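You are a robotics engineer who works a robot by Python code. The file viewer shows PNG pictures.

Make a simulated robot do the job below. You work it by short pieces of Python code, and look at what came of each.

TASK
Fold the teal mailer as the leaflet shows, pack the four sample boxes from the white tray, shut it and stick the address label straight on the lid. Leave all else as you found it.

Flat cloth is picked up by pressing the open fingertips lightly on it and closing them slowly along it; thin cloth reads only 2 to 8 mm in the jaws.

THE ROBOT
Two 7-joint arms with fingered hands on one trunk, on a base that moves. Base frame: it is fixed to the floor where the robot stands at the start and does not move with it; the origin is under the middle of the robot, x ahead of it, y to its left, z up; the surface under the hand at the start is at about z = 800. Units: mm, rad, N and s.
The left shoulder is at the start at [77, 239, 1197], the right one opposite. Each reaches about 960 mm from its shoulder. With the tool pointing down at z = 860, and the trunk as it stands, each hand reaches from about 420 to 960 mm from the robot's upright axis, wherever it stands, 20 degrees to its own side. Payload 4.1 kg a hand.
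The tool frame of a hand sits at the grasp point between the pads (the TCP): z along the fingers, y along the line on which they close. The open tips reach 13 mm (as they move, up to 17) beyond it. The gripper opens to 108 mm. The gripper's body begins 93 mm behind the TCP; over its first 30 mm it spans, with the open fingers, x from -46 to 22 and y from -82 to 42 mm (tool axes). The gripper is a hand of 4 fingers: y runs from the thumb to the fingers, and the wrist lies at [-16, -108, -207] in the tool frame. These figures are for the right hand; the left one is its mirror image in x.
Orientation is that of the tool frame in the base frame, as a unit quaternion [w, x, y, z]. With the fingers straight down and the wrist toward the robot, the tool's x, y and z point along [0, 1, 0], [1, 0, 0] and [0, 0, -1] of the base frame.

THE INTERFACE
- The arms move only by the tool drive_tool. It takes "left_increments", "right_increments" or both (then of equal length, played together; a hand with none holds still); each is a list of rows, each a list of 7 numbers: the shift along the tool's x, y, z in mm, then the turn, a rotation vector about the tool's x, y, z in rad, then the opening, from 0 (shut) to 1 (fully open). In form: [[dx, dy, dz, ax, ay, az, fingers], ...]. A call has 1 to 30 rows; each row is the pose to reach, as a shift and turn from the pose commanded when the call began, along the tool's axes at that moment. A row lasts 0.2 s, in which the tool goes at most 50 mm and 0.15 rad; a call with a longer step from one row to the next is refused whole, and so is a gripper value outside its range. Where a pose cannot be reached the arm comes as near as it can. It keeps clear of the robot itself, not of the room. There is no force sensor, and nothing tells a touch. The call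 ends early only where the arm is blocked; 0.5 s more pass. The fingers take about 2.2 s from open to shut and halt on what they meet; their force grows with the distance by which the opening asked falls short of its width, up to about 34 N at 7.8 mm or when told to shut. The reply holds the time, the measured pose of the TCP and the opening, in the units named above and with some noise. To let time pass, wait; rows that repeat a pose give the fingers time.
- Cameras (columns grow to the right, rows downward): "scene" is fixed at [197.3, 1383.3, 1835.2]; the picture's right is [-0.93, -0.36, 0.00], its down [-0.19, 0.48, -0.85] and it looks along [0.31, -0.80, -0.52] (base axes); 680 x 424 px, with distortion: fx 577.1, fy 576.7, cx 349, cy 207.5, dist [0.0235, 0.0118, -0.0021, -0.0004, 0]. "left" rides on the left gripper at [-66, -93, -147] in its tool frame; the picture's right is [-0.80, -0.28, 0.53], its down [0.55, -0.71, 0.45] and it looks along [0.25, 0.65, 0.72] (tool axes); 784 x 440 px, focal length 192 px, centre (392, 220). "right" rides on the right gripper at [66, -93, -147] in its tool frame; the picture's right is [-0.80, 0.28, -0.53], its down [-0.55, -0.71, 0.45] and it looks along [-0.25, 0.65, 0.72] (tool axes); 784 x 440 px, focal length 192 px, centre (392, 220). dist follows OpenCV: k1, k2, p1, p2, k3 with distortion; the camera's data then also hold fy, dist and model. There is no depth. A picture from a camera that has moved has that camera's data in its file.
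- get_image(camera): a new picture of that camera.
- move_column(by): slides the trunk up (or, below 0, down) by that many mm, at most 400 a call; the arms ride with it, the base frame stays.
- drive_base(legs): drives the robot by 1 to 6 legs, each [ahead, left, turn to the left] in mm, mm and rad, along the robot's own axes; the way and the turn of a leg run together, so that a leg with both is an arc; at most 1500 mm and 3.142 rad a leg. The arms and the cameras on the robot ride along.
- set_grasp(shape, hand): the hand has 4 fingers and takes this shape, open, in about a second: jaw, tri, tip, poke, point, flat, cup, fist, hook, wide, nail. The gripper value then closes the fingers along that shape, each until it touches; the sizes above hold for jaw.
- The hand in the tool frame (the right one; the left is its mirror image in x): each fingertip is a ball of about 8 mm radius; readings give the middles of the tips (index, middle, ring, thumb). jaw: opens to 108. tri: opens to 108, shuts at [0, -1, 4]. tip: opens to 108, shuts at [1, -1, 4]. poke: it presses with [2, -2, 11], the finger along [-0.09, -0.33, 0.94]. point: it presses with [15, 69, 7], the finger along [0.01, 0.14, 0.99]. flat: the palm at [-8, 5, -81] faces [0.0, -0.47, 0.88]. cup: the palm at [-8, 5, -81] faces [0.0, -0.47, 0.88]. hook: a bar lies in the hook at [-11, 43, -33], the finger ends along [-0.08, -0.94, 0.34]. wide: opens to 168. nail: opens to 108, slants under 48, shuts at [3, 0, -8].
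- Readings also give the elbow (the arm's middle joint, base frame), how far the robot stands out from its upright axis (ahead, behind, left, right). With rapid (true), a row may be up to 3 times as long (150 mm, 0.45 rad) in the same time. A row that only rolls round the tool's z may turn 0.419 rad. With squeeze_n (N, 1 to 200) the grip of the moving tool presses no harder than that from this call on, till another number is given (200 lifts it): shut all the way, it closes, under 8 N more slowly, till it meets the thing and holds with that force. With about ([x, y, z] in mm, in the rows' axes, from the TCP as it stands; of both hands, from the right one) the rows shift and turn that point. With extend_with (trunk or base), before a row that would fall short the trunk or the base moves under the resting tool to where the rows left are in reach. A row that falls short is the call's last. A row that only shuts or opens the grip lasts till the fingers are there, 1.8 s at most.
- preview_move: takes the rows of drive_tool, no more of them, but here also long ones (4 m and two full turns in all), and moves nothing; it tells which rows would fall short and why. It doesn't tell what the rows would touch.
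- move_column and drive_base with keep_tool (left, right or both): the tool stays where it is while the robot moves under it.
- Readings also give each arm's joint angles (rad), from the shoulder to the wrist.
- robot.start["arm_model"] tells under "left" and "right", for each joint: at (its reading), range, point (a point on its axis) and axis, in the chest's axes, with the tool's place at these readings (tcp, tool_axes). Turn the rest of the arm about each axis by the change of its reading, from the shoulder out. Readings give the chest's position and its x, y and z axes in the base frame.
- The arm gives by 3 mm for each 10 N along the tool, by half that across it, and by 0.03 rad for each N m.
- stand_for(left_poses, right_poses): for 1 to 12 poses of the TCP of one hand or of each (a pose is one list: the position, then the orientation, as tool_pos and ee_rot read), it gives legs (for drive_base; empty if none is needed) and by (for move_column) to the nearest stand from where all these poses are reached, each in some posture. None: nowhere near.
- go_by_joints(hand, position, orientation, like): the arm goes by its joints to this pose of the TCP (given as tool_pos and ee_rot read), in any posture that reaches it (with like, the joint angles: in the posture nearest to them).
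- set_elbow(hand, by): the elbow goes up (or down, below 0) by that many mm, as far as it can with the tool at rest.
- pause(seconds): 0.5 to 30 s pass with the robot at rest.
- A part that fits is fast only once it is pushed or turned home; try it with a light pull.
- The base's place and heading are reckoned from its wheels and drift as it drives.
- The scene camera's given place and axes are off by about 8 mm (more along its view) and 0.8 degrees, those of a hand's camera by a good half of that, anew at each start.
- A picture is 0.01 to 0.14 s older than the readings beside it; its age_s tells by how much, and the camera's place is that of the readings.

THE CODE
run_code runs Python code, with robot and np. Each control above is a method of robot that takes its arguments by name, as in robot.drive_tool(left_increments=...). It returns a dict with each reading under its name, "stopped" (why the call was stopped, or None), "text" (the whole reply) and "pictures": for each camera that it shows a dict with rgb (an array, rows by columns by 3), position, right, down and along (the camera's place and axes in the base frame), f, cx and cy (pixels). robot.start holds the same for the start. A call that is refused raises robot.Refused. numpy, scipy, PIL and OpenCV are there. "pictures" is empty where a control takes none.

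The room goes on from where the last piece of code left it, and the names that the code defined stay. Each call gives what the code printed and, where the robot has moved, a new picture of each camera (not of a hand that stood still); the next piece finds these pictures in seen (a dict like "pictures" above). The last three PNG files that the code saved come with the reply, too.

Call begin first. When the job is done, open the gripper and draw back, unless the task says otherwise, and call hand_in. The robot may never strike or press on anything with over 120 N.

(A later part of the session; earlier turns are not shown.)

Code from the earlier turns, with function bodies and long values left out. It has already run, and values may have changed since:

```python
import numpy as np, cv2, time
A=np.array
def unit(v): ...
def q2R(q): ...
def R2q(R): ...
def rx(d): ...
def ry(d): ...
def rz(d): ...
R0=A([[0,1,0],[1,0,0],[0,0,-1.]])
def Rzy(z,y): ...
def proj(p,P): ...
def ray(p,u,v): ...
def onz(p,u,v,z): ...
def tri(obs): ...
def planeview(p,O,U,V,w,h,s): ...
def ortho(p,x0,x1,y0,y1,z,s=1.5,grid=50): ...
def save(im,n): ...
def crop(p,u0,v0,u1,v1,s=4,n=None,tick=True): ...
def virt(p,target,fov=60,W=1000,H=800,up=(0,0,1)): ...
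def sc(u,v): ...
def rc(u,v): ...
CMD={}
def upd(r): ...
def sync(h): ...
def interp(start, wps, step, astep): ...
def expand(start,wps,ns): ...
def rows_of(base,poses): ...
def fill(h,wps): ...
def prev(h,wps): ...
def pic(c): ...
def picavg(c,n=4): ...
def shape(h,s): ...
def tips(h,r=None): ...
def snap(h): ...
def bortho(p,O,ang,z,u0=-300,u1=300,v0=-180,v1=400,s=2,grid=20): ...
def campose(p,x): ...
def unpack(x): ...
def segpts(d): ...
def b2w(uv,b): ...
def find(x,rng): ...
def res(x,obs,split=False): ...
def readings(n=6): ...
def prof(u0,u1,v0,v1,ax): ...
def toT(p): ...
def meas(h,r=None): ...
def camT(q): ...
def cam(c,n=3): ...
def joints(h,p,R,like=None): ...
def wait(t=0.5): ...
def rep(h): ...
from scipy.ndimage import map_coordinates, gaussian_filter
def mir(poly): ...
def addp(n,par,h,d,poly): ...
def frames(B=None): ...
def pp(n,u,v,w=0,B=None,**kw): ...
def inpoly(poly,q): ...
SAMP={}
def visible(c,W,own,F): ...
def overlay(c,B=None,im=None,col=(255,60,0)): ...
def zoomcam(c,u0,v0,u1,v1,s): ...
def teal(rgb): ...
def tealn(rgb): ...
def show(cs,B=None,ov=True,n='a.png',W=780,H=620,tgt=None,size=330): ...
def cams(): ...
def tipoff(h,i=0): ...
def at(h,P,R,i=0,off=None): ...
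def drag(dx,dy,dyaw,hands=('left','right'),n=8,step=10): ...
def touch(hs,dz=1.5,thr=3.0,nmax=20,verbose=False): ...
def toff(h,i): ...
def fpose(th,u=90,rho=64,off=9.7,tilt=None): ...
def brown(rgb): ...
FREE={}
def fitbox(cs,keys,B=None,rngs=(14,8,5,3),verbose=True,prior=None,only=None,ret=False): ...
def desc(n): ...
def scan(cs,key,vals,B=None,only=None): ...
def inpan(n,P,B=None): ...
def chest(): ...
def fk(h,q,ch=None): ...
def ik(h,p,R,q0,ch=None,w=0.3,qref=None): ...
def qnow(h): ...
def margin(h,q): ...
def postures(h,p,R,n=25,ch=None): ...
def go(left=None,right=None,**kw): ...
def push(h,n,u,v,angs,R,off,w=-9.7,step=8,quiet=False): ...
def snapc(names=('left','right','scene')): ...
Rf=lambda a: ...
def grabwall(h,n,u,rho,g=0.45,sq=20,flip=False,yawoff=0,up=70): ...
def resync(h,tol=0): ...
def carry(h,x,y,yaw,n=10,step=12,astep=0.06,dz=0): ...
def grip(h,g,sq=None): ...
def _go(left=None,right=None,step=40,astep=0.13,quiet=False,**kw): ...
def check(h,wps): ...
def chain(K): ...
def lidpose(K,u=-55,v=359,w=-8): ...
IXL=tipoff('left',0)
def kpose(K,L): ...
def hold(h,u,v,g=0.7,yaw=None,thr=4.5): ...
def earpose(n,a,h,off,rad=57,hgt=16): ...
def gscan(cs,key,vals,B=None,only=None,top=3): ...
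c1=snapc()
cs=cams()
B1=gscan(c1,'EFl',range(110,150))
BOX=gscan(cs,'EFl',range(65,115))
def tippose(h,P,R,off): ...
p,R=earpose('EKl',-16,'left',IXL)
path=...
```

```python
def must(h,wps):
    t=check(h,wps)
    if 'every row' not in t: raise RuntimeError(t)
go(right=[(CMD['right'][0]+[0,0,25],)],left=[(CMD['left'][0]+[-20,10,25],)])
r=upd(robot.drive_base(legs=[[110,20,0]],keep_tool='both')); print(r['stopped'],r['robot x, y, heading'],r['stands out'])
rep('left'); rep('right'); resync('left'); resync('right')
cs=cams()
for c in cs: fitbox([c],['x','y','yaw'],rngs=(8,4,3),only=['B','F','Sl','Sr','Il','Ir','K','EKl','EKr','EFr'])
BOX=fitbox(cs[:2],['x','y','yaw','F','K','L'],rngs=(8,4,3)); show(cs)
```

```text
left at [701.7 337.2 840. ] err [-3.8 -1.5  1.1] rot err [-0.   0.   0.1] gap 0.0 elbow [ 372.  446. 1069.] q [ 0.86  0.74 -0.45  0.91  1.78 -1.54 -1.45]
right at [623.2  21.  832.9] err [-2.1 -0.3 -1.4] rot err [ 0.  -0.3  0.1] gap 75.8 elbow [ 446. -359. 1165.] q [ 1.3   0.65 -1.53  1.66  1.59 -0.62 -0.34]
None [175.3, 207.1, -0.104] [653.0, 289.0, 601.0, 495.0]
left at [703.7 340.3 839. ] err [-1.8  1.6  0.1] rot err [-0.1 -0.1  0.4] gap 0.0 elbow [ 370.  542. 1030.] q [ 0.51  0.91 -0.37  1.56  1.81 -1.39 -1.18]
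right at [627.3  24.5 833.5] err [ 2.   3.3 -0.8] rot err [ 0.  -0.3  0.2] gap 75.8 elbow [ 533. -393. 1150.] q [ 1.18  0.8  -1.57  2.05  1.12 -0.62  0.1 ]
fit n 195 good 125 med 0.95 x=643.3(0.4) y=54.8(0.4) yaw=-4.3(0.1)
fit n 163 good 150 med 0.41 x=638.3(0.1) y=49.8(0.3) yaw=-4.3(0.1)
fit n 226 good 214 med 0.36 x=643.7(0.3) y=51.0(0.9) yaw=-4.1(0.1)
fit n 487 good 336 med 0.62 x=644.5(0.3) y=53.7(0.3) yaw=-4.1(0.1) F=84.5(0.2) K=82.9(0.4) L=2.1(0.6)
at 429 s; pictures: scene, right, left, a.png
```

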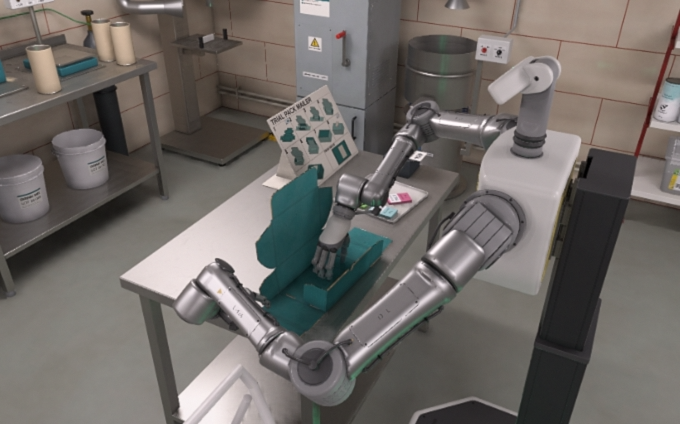

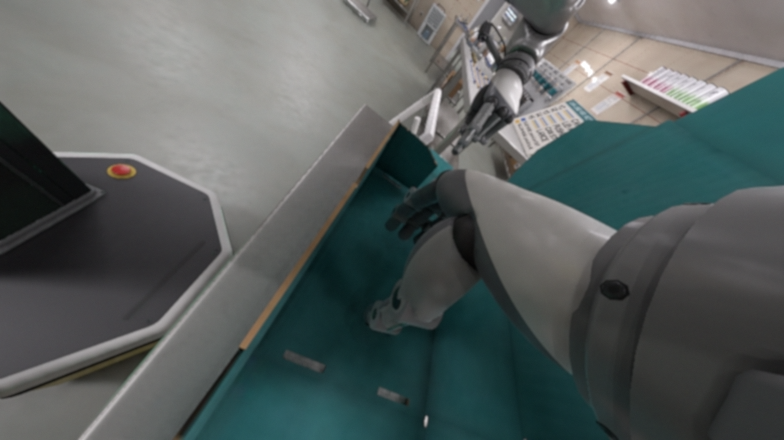

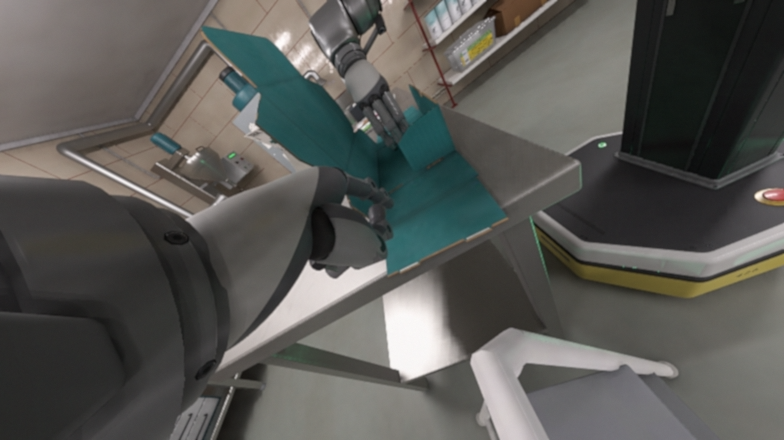

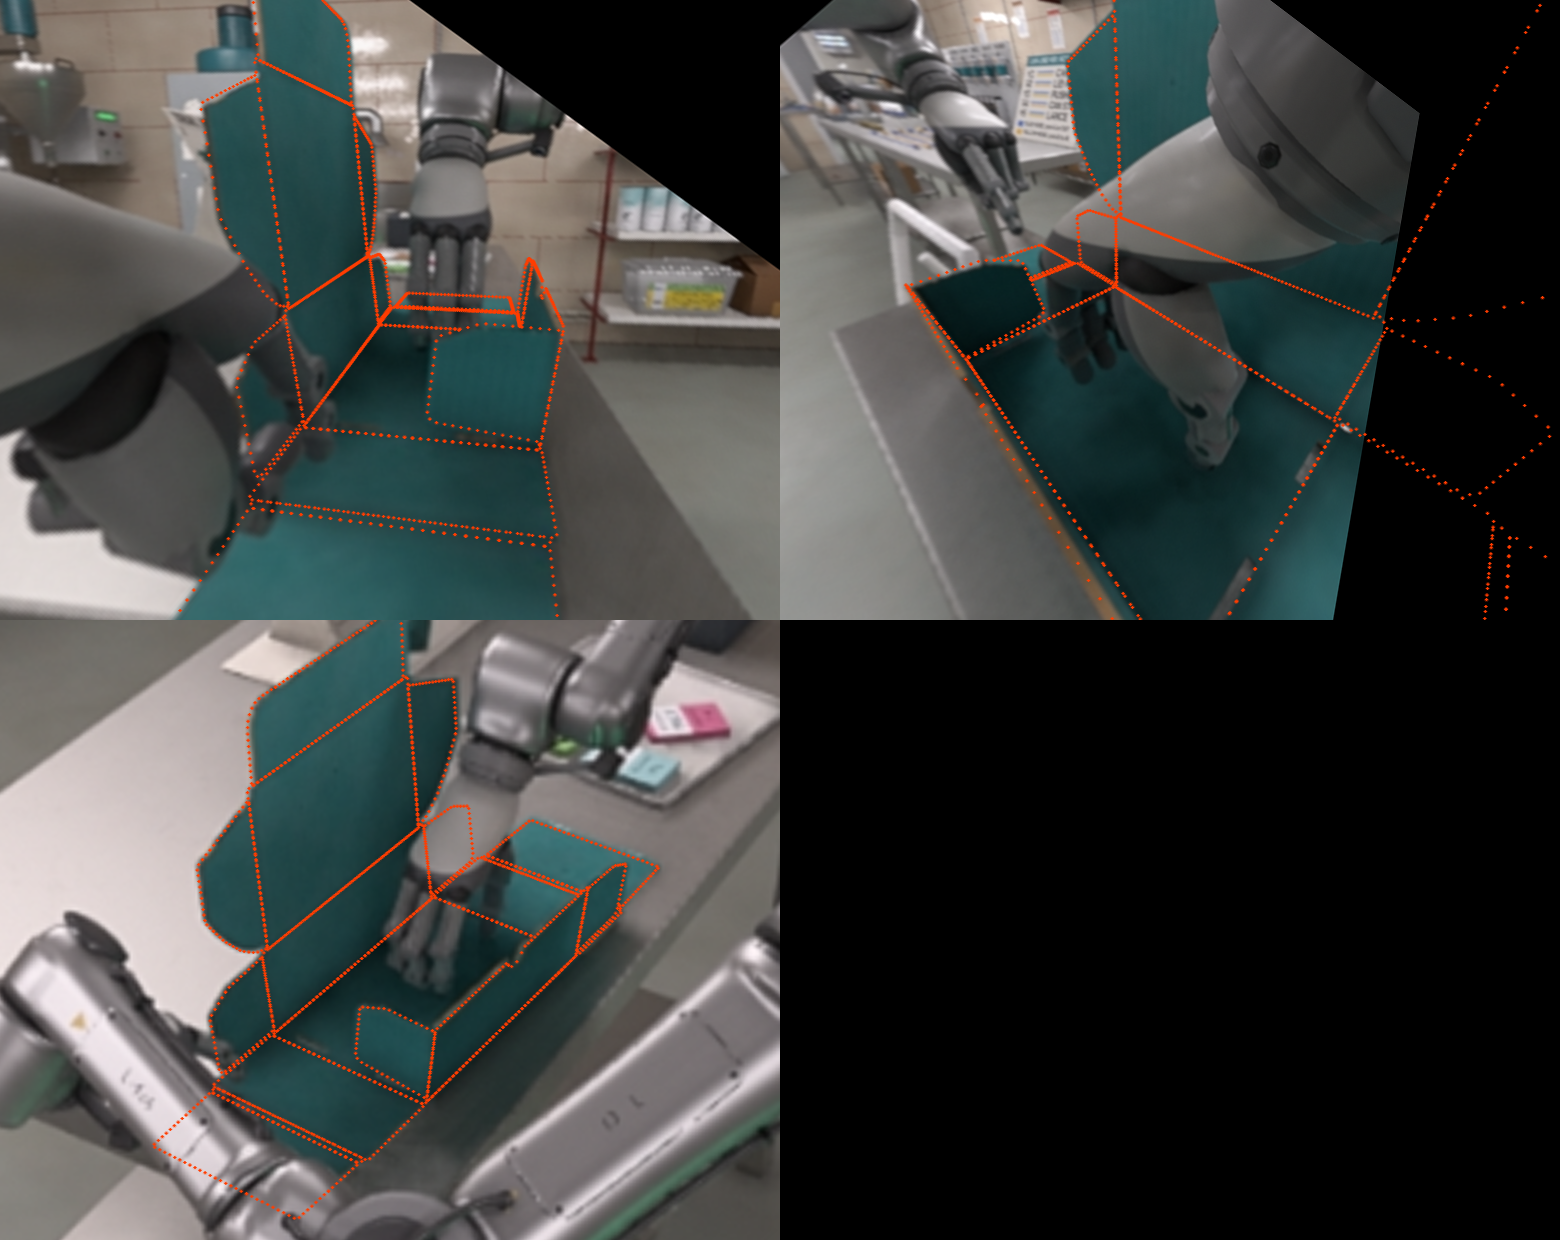

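```python
BOX.update(x=644,y=52.5,K=81.5,L=4.5)
go(right=[(pp('B',35,-5)+[0,0,30],),(pp('B',35,-5)+[0,0,17],)],step=15,quiet=True); touch(['right'],thr=5.5)
p,R=earpose('EKl',-16,'left',IXL)
path=[tippose('left',pp('B',-220,100,30),R,IXL),tippose('left',pp('B',-205,104,17),R,IXL),(p,R)]
must('left',path+[earpose('EKl',a,'left',IXL) for a in range(0,141,10)])
go(left=path[:1],step=20); resync('left'); go(left=path[1:],step=15)
print(inpan('EKl',tips('left')[0]))
go(left=[earpose('EKl',a,'left',IXL) for a in list(range(-10,141,10))+[146]],step=8)
c1=snapc()
go(left=[earpose('EKl',a,'left',IXL) for a in range(135,59,-10)],step=14)
go(left=[tippose('left',pp('B',-215,10,60),CMD['left'][1],IXL),tippose('left',pp('B',-190,40,100),rz(BOX['yaw']-80)@ry(15)@R0,IXL)],step=20)
wait(8)
cs=cams()
BOX['EKl']=92
main=['B','F','Sl','Sr','Il','Ir','K','L','T','Dl','Dr']
BOX=fitbox(cs,['x','y','yaw','F','K','L'],rngs=(8,4,3),only=main)
B1=gscan(c1,'EKl',range(110,160)); BOX=gscan(cs,'EKl',range(65,115)); BOX=gscan(cs,'EFl',range(65,115))
show(c1[:2],B=B1,tgt=pp('B',-117,0,40),size=130,n='b.png'); show(cs,tgt=pp('B',-117,0,40),size=130)
```

```text
right touch: cmd [636.5  17.9 808.3] meas [636.5  18.6 814.7] tips z [811.7 811.6 815.1 811. ]
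left at [788.2 323.7 816.9] err [-1.7 -0.5  1.7] rot err [ 0.1 -0.  -0. ] gap 0.0 elbow [ 507.  428. 1067.] q [ 0.92  0.63 -0.49  0.77  1.76 -1.7  -1.69]
left at [790.  273.2 799.4] err [ 1.1 -0.1 -1.8] rot err [ 0.2 -0.  -0. ] gap 0.0 elbow [ 503.  410. 1050.] q [ 0.89  0.58 -0.5   0.85  1.73 -1.62 -1.62]
[[-168.02   93.43  -25.42]]
left at [665.7 189.3 800.9] err [-2.3  1.3 -0.3] rot err [-0.2 -0.1 -0.3] gap 103.8 elbow [300. 491. 933.] q [ 0.24  0.69 -0.48  2.03  1.03 -0.97 -0.35]
left at [701.7 262.7 800.5] err [-0.8 -1.2 -0.7] rot err [-0.2 -0.1  0.1] gap 0.0 elbow [386. 508. 999.] q [ 0.52  0.79 -0.47  1.57  1.74 -1.31 -1.18]
left at [703.9 305.3 920.7] err [-1.9  0.   1.9] rot err [-0.  -0.3  0. ] gap 103.6 elbow [ 426.  539. 1085.] q [ 0.75  0.97 -0.61  1.88  1.47 -1.51 -0.6 ]
fit n 580 good 463 med 0.41 x=643.0(0.2) y=51.0(0.2) yaw=-4.1(0.0) F=86.8(0.2) K=78.5(0.4) L=5.5(0.5)
EKl gscan [(150.0, 2.72), (110.0, 2.7), (130.0, 1.94)]
EKl gscan [(95.0, 7.41), (80.0, 1.8), (65.0, 1.78)]
EFl gscan [(92.0, 10.47)]
at 458 s; pictures: scene, right, left, b.png, a.png
```

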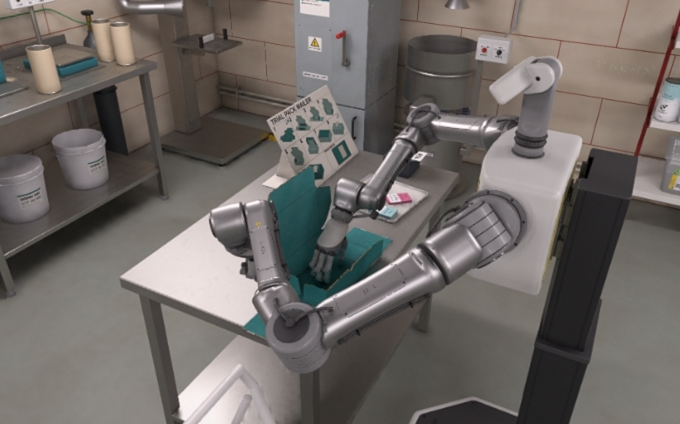

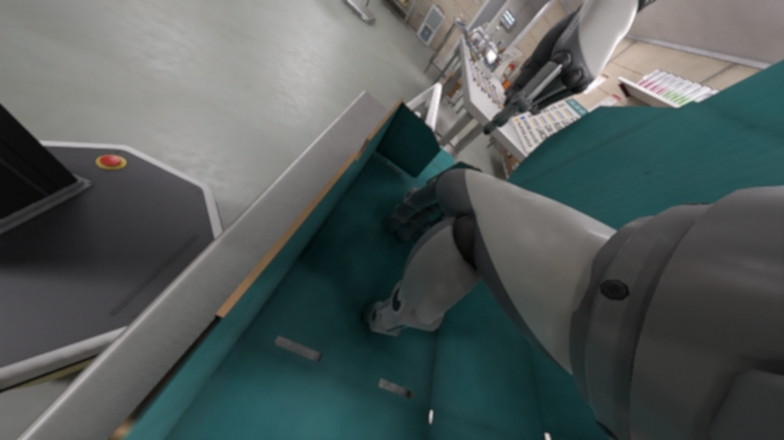

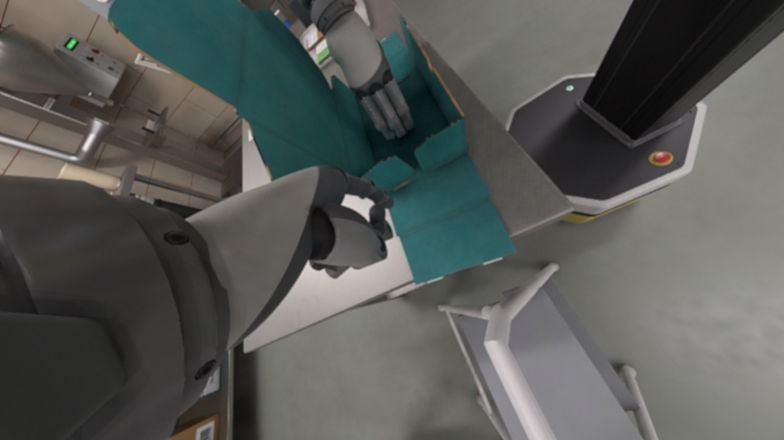

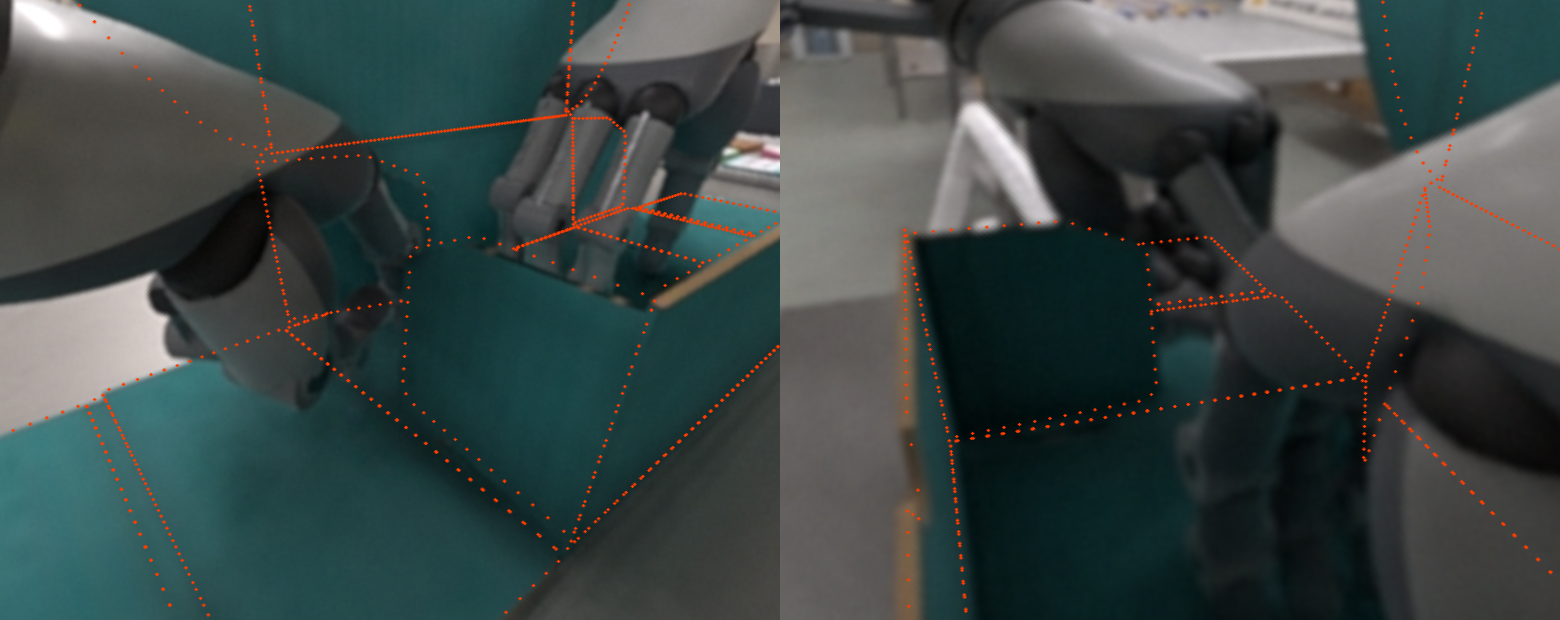

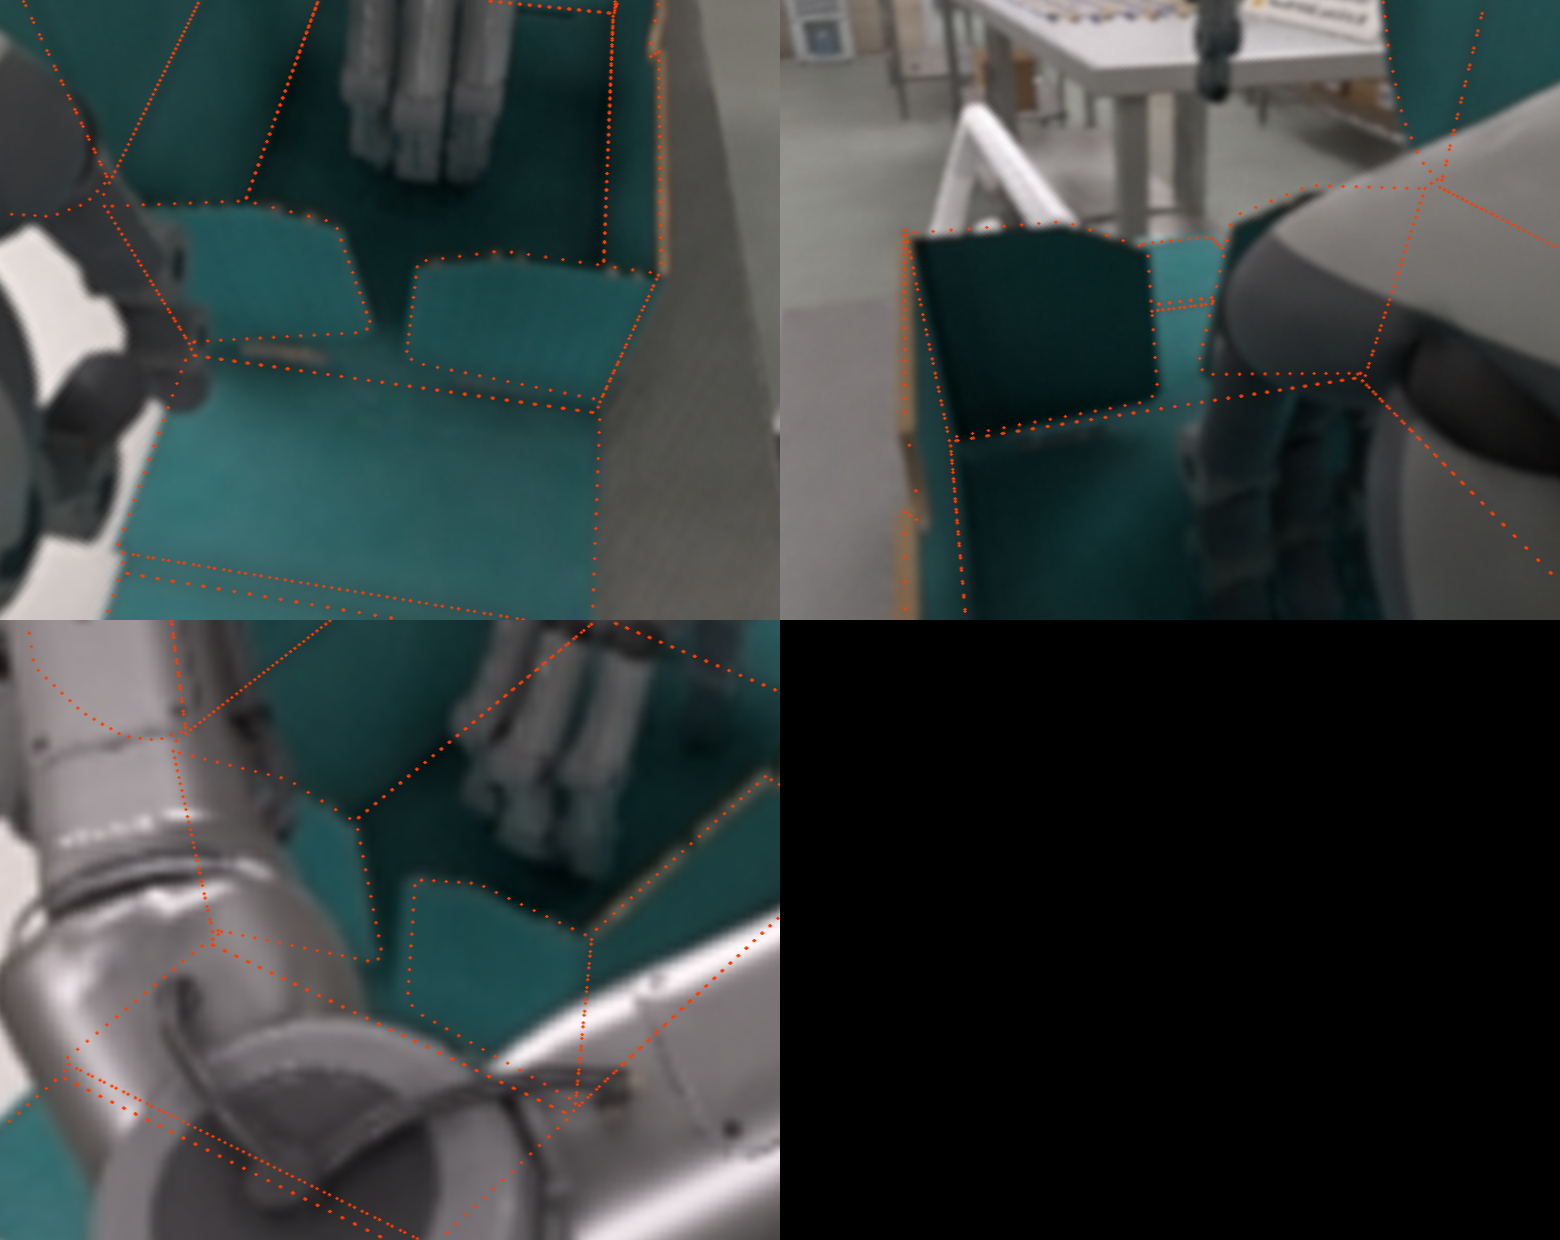

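```python
go(right=[(CMD['right'][0]+[0,0,120],),([600,-200,960],rz(45)@R0)],left=[(pp('B',-200,-10,140),rz(-85)@R0)],step=25)
shape('right','point'); 
hold('left',-22,-5,thr=5.5)
IXR=tipoff('right',0); print(IXR)
cs=cams(); BOX=fitbox(cs,['x','y','yaw','F','K','L'],rngs=(8,4,3),only=main)
p,R=earpose('EFr',-18,'right',IXR)
must('right',[(p+[-15,-10,110],R),(p,R)]+[earpose('EFr',a,'right',IXR) for a in range(0,141,10)])
go(right=[(p+[-15,-10,110],R)]); resync('right'); go(right=[(p+[-15,-10,10],R),(p,R)],step=20)
print(inpan('EFr',tips('right')[0]))
go(right=[earpose('EFr',a,'right',IXR) for a in list(range(-10,131,10))+[139]],step=8)
go(right=[earpose('EFr',a,'right',IXR) for a in range(128,59,-10)],step=14)
cs=cams(); BOX['EFr']=92
BOX=fitbox(cs,['x','y','yaw','F'],rngs=(8,4,3),only=main); BOX=gscan(cs,'EFr',range(65,115))
show(cs,tgt=pp('B',117,0,40),size=150)
```

```text
left at [649.2 248.4 944.3] err [ 1.8 -2.8  2.5] rot err [ 0.2  0.1 -0. ] gap 103.6 elbow [ 384.  562. 1071.] q [ 0.61  1.02 -0.47  2.1   1.62 -1.35 -0.53]
right at [ 598.8 -203.1  958. ] err [-1.2 -3.1 -2. ] rot err [ 0.   0.1 -0. ] gap 74.3 elbow [ 348. -568. 1257.] q [ 1.06  1.52 -1.39  2.5   0.88 -0.7   0.73]
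right point [[15.2, 69.2, -0.7], [-10.8, -8.9, -56.5], [-27.9, -11.0, -62.6], [11.4, 35.6, -27.8]] None
left jaw [[-8.9, 60.6, 3.0], [9.7, 58.0, 3.5], [28.0, 50.1, 1.8], [7.3, -57.6, 2.8]] None
left touch: cmd [639.6  73.3 808.3] meas [639.7  72.7 814.8] tips z [811.4 811.3 816.  810.8]
[15.  68.2 -0.4]
fit n 888 good 837 med 0.4 x=643.8(0.2) y=50.1(0.2) yaw=-4.2(0.0) F=86.0(0.1) K=79.5(0.4) L=4.2(0.5)
Traceback (most recent call last):
  File "code57", line 8, in <module>
    must('right',[(p+[-15,-10,110],R),(p,R)]+[earpose('EFr',a,'right',IXR) for a in range(0,141,10)])
    ~~~~^^^^^^^^^^^^^^^^^^^^^^^^^^^^^^^^^^^^^^^^^^^^^^^^^^^^^^^^^^^^^^^^^^^^^^^^^^^^^^^^^^^^^^^^^^^^^
  File "code55", line 4, in must
    if 'every row' not in t: raise RuntimeError(t)
                             ^^^^^^^^^^^^^^^^^^^^^
RuntimeError: right hand would fall short: row 1, 2 (row 1: joint 3, 4 at its end (1 is at the shoulder); short by 87.0 mm and 0.175 rad; another posture of the arm reaches the last pose; with extend_with the robot looks for a place from which the rows are in reach)
at 472 s; pictures: scene, right, left
```

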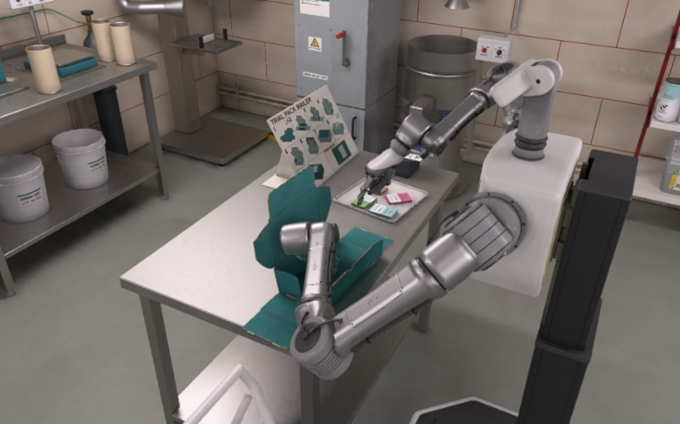

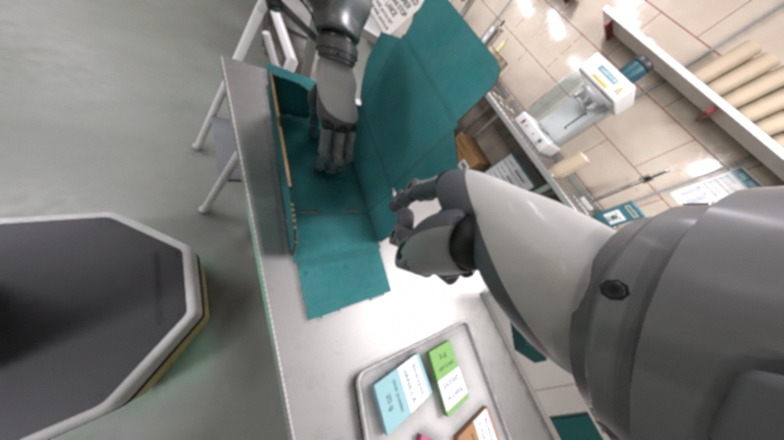

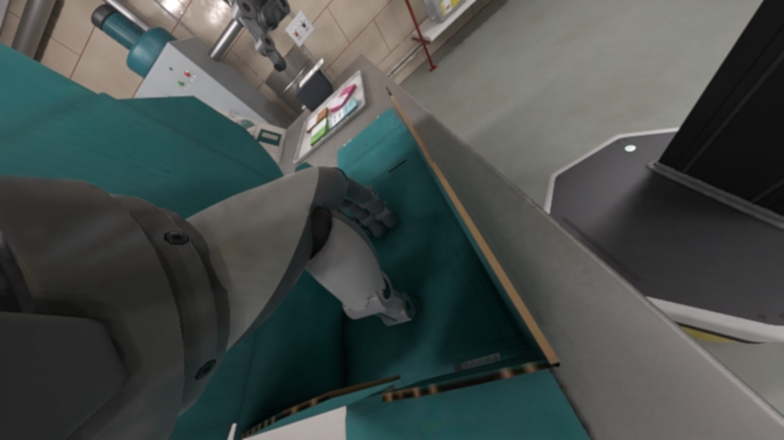

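```python
def earpose(n,a,h,off,rad=57,hgt=16):
    s=1 if n[-1]=='r' else -1; front=n[1]=='F'
    P=pp(n,s*(117+rad),(-1 if front else 1)*(75.8+hgt),-9.3,**{n:a}); P[2]=BOX['z']+hgt; t=np.clip(a/130,0,1)
    if front: R=rz(BOX['yaw']+s*(68+27*t))@ry(-10)@R0
    else: R=rz(BOX['yaw']+s*(100-45*np.clip((a-40)/90,0,1)))@ry(-14)@R0
    return at(h,P,R,off=off),R
p,R=earpose('EFr',-18,'right',IXR)
pre=[(p+[25,-70,110],R),(p+[0,-45,12],R),(p,R)]
must('right',pre+[earpose('EFr',a,'right',IXR) for a in range(0,141,10)])
go(right=pre[:1]); resync('right'); go(right=pre[1:],step=20)
print(inpan('EFr',tips('right')[0]))
go(right=[earpose('EFr',a,'right',IXR) for a in list(range(-10,131,10))+[139]],step=8)
go(right=[earpose('EFr',a,'right',IXR) for a in range(128,59,-10)],step=14)
cs=cams(); BOX['EFr']=92
BOX=fitbox(cs,['x','y','yaw','F'],rngs=(8,4,3),only=main); BOX=gscan(cs,'EFr',range(65,115))
show(cs,tgt=pp('B',117,0,40),size=150)
```

```text
right at [ 538.6 -248.3  915.6] err [ 1.3 -1.2  0. ] rot err [ 0.  -0.1  0. ] gap 103.9 elbow [ 283. -583. 1286.] q [ 1.02  1.72 -1.61  2.49  1.22 -0.2  -0.05]
right at [ 510.9 -175.1  804. ] err [-1.4  2.  -1.6] rot err [-0.1  0.  -0.1] gap 103.9 elbow [ 292. -574. 1122.] q [ 0.41  1.35 -1.26  2.38  0.45 -0.38  0.4 ]
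[[166.49 -92.12 -27.86]]
right at [620.8 -93.5 804.8] err [-0.6  0.7 -0.8] rot err [ 0.4  0.1 -0.4] gap 103.7 elbow [ 532. -407. 1272.] q [ 1.58  0.91 -2.37  2.    1.06  0.26  0.1 ]
right at [ 603.4 -164.8  804.5] err [-2.6 -1.7 -1.1] rot err [ 0.1  0.2 -0. ] gap 103.7 elbow [ 450. -507. 1235.] q [ 1.32  1.21 -2.06  2.14  1.2   0.01 -0.11]
fit n 862 good 765 med 0.42 x=643.8(0.1) y=48.8(0.1) yaw=-4.3(0.0) F=85.8(0.1)
EFr gscan [(99.0, 7.53), (110.0, 6.53), (77.0, 4.07)]
at 485 s; pictures: scene, right, left, a.png
```

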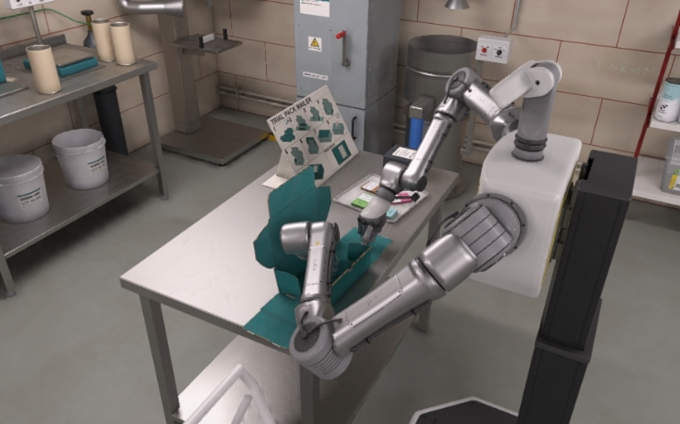

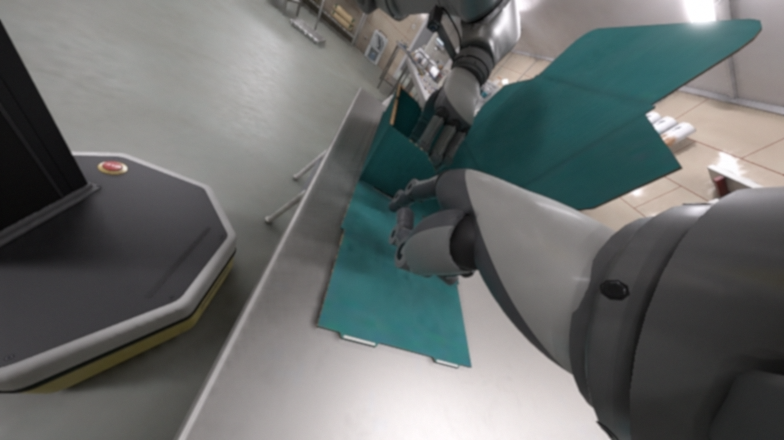

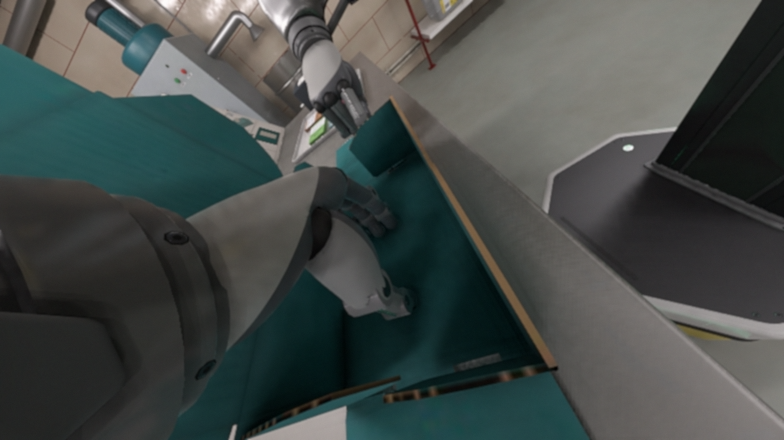

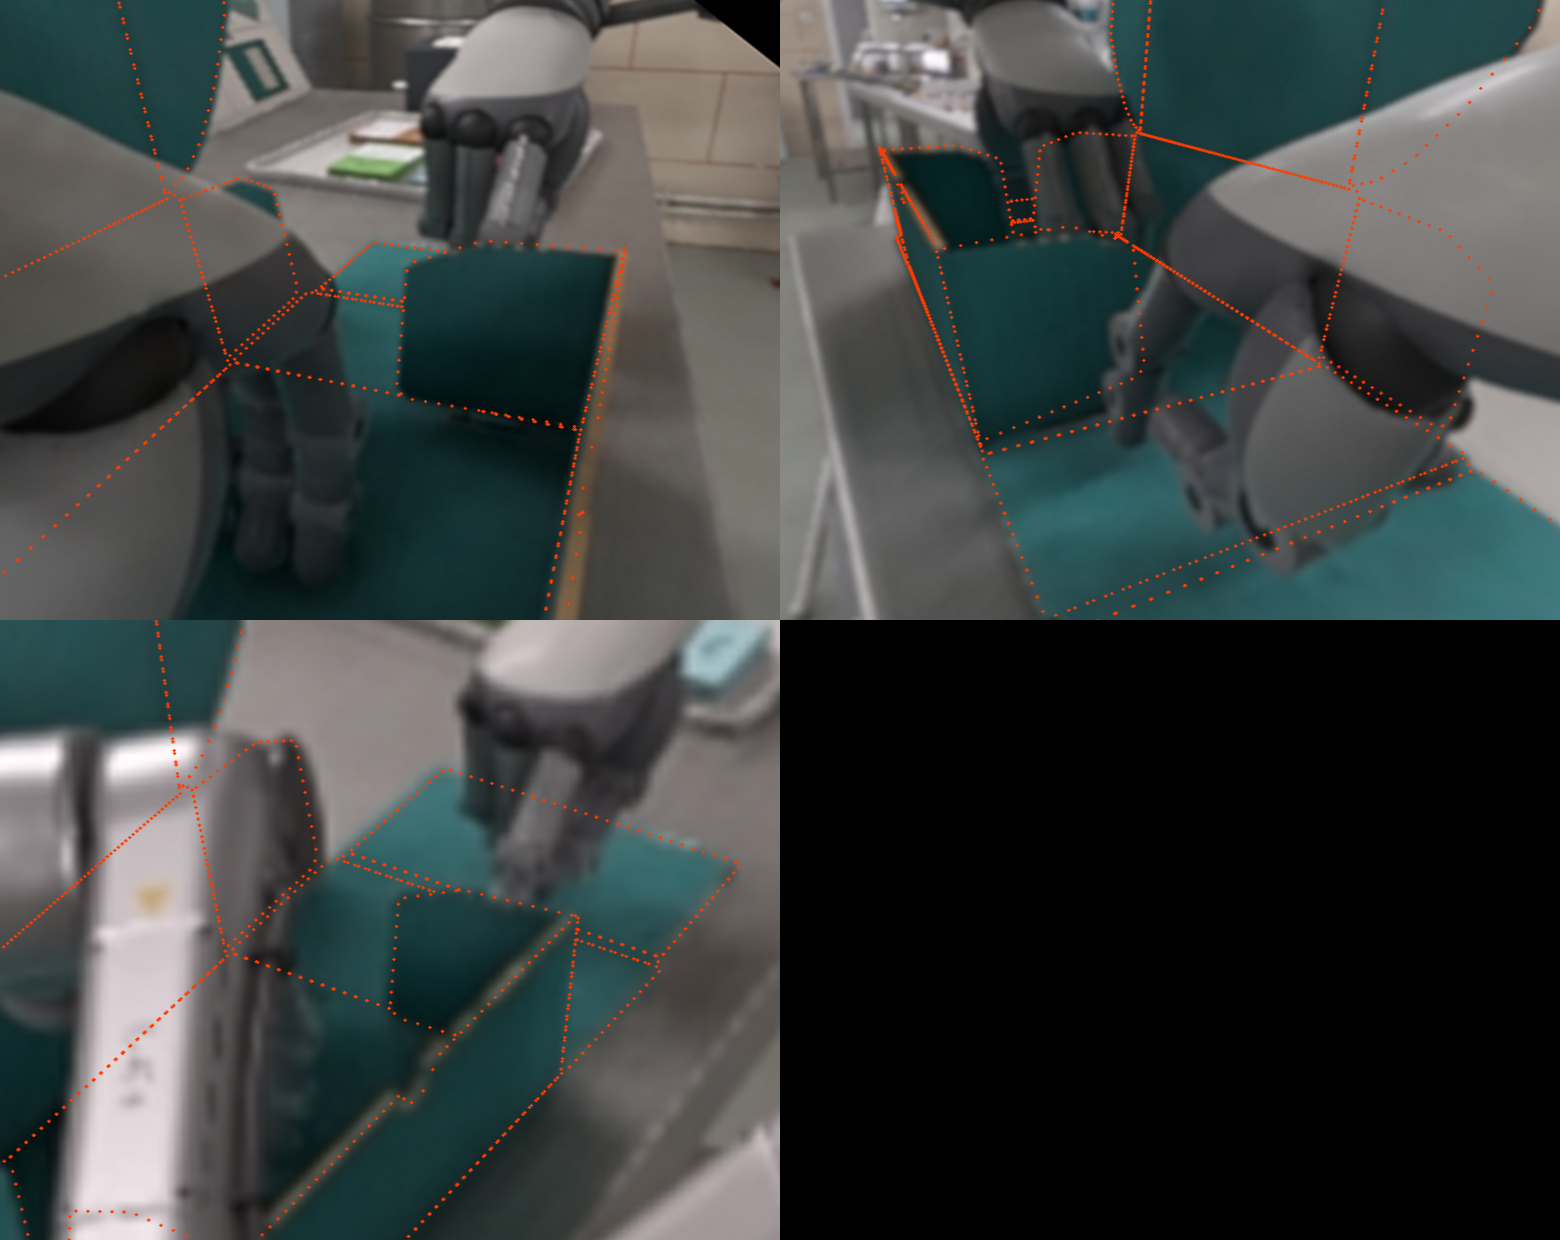

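```python
p,R=earpose('EKr',-16,'right',IXR)
path=[tippose('right',pp('B',218,-30,30),CMD['right'][1],IXR),tippose('right',pp('B',220,100,30),R,IXR),tippose('right',pp('B',205,104,17),R,IXR),(p,R)]
must('right',path+[earpose('EKr',a,'right',IXR) for a in range(0,141,10)])
go(right=path[:2],step=20); resync('right'); go(right=path[2:],step=15)
print(inpan('EKr',tips('right')[0]))
go(right=[earpose('EKr',a,'right',IXR) for a in list(range(-10,141,10))+[144]],step=8)
go(right=[earpose('EKr',a,'right',IXR) for a in range(135,59,-10)],step=14)
go(right=[tippose('right',pp('B',215,10,60),CMD['right'][1],IXR),tippose('right',pp('B',190,40,100),rz(BOX['yaw']+80)@ry(15)@R0,IXR)],step=20)
wait(5)
cs=cams()
BOX['EKr']=92
BOX=fitbox(cs,['x','y','yaw','F','K','L'],rngs=(8,4,3),only=main)
BOX=gscan(cs,'EKr',range(65,115)); BOX=gscan(cs,'EFr',range(65,115))
show(cs,tgt=pp('B',117,0,40),size=130)
```

```text
right at [ 748.4 -241.8  810.8] err [-0.3  0.5 -4.1] rot err [-0.2  0.2  0.1] gap 103.7 elbow [ 524. -427. 1213.] q [ 1.39  0.91 -2.36  1.16  0.31  1.02  0.74]
right at [ 753.8 -191.9  801.8] err [-1.6  0.   0.9] rot err [ 0.  -0.1 -0.1] gap 103.7 elbow [ 528. -418. 1191.] q [ 1.33  0.87 -2.2   1.16  0.2   0.93  0.84]
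[[169.7   96.81 -22.44]]
right at [643.8 -91.8 805.5] err [-2.4 -1.   4.6] rot err [ 0.6 -0.2  0.1] gap 103.9 elbow [ 402. -507. 1078.] q [ 0.72  1.05 -1.42  2.07  0.12 -0.45  0.99]
right at [ 672.2 -169.5  803.2] err [0.7 0.6 2.3] rot err [ 0.3 -0.6 -0.1] gap 0.2 elbow [ 476. -485. 1211.] q [ 1.26  1.1  -2.08  1.7   0.26  0.43  0.77]
right at [ 665.6 -211.5  922.7] err [-2.3 -0.2  3.6] rot err [ 0.4 -0.3 -0.3] gap 0.2 elbow [ 484. -418. 1393.] q [ 1.94  1.05 -2.57  1.83 -0.38  0.37  1.8 ]
fit n 750 good 679 med 0.39 x=643.0(0.2) y=49.8(0.2) yaw=-4.1(0.0) F=87.2(0.1) K=76.9(0.3) L=5.7(0.4)
EKr gscan [(98.0, 6.24), (75.0, 2.08)]
EFr gscan [(96.0, 10.76)]
at 506 s; pictures: scene, right, left, a.png
```

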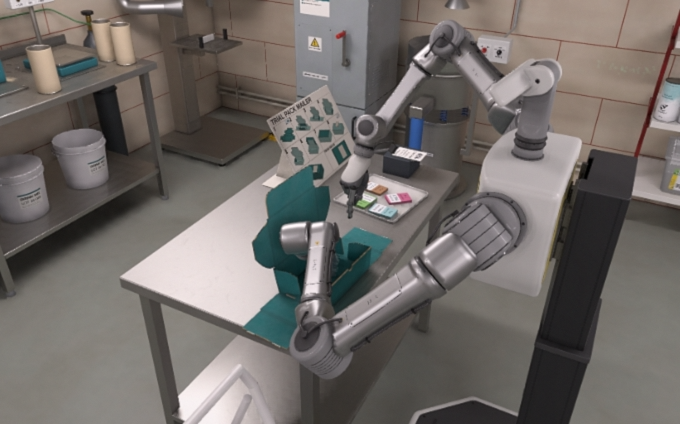

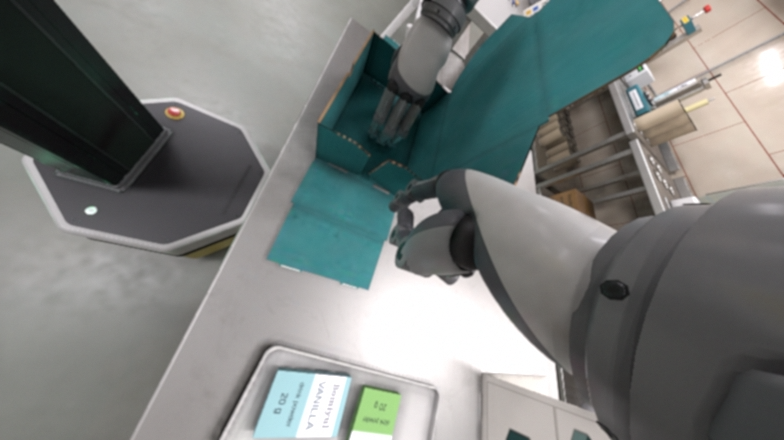

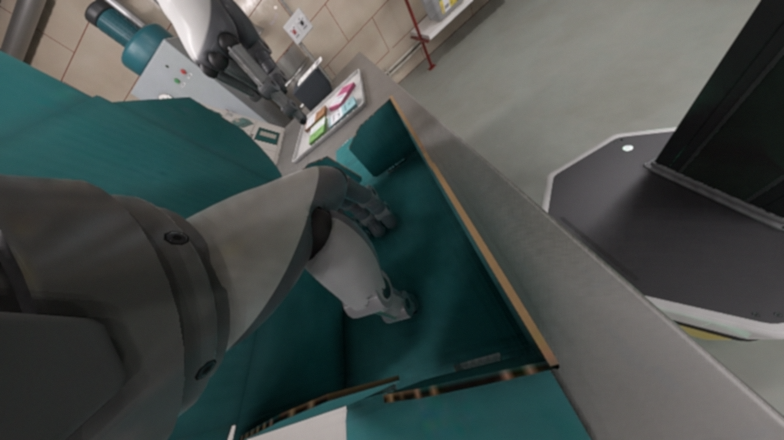

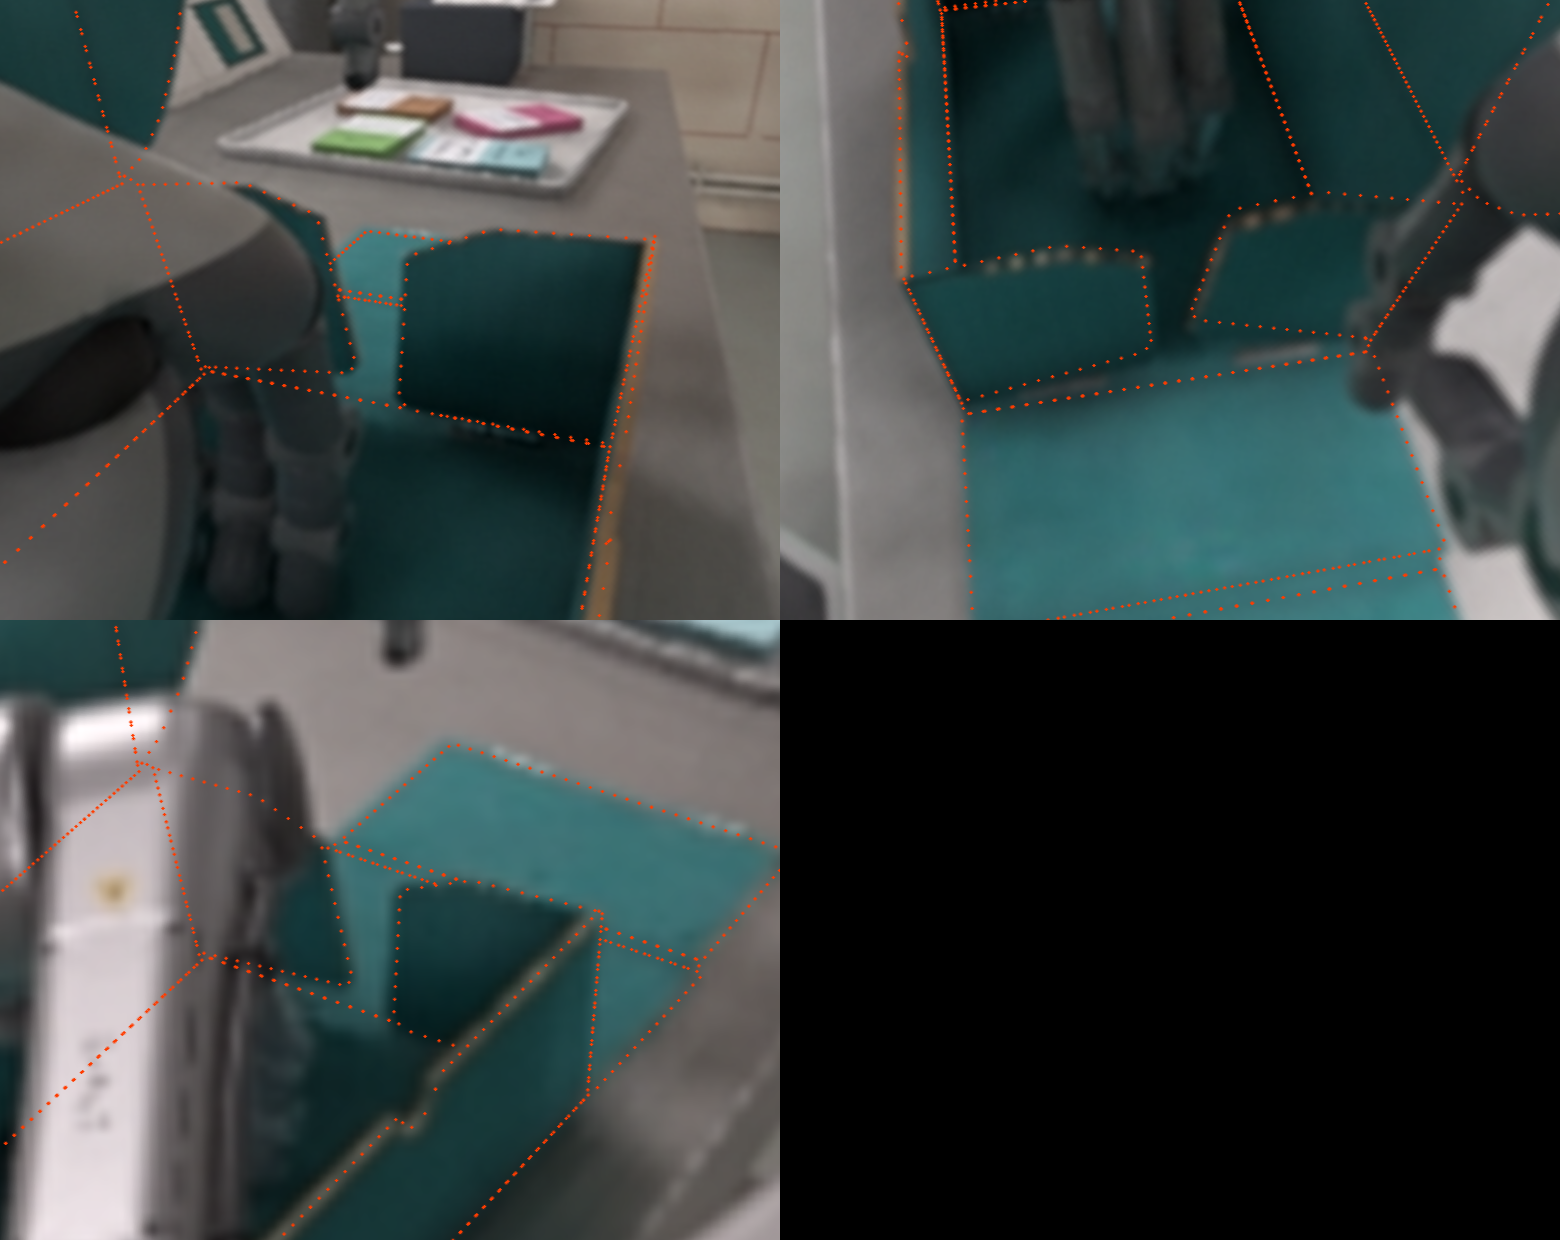

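```python
go(left=[(CMD['left'][0]+[0,0,125],),(pp('B',-230,-20,140),)],right=[(pp('B',200,-10,150),rz(BOX['yaw']+85)@R0)],step=25)
r=upd(robot.set_elbow(hand='right',by=-150))
shape('left','nail'); 
hold('right',45,-5,thr=5.5)
grip('left',0.42); TH=tipoff('left',3)
RLk=rz(BOX['yaw']-85)@ry(-25)@R0
P=pp('Il',-302,-52,-11)
go(left=[tippose('left',P+[0,0,60],RLk,TH)]); resync('left')
cs=cams(); BOX=fitbox(cs,['x','y','yaw'],rngs=(8,4,3),only=main)
save(ortho(cs[0],520,760,200,420,800.5,s=4,grid=20),'b.png'); show(cs)
print(pp('Il',-280,-52))
```

```text
left at [638.7 279.4 939.6] err [-0.8 -1.3 -2.2] rot err [ 0.2  0.  -0.1] gap 75.6 elbow [ 368.  576. 1082.] q [ 0.58  1.07 -0.44  2.08  1.7  -1.38 -0.67]
right at [ 616.6 -149.9  955.9] err [-2.2 -0.9  4.1] rot err [ 0.2 -0.2 -0.4] gap 0.2 elbow [ 448. -482. 1354.] q [ 1.77  1.25 -2.26  2.   -0.52  0.35  1.82]
left nail [[-0.6, 59.5, 4.7], [9.5, -3.5, -44.4], [27.1, -7.0, -55.3], [6.7, -59.8, 1.7]] None
right jaw [[8.7, 60.9, 3.8], [-9.6, 54.7, 4.6], [-28.2, 52.4, 2.4], [-7.5, -56.6, 2.7]] None
right touch: cmd [634.8   5.3 809.8] meas [636.1   8.  816. ] tips z [811.5 812.5 816.7 812.7]
left gap 45.1 [[-0.2, 29.7, -7.1], [9.9, -3.6, -50.8], [27.3, -8.2, -59.9], [1.8, -30.8, -8.5]]
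left at [608.4 323.3 856.9] err [-2.9  0.1  0.8] rot err [-0.4 -0.1 -0.1] gap 45.1 elbow [ 284.  574. 1016.] q [ 0.23  0.99 -0.21  1.8   2.05 -1.31 -1.24]
fit n 830 good 726 med 0.38 x=643.4(0.1) y=50.8(0.3) yaw=-4.1(0.0)
[611.55 333.8  801.8 ]
at 525 s; pictures: scene, right, left, b.png, a.png
```

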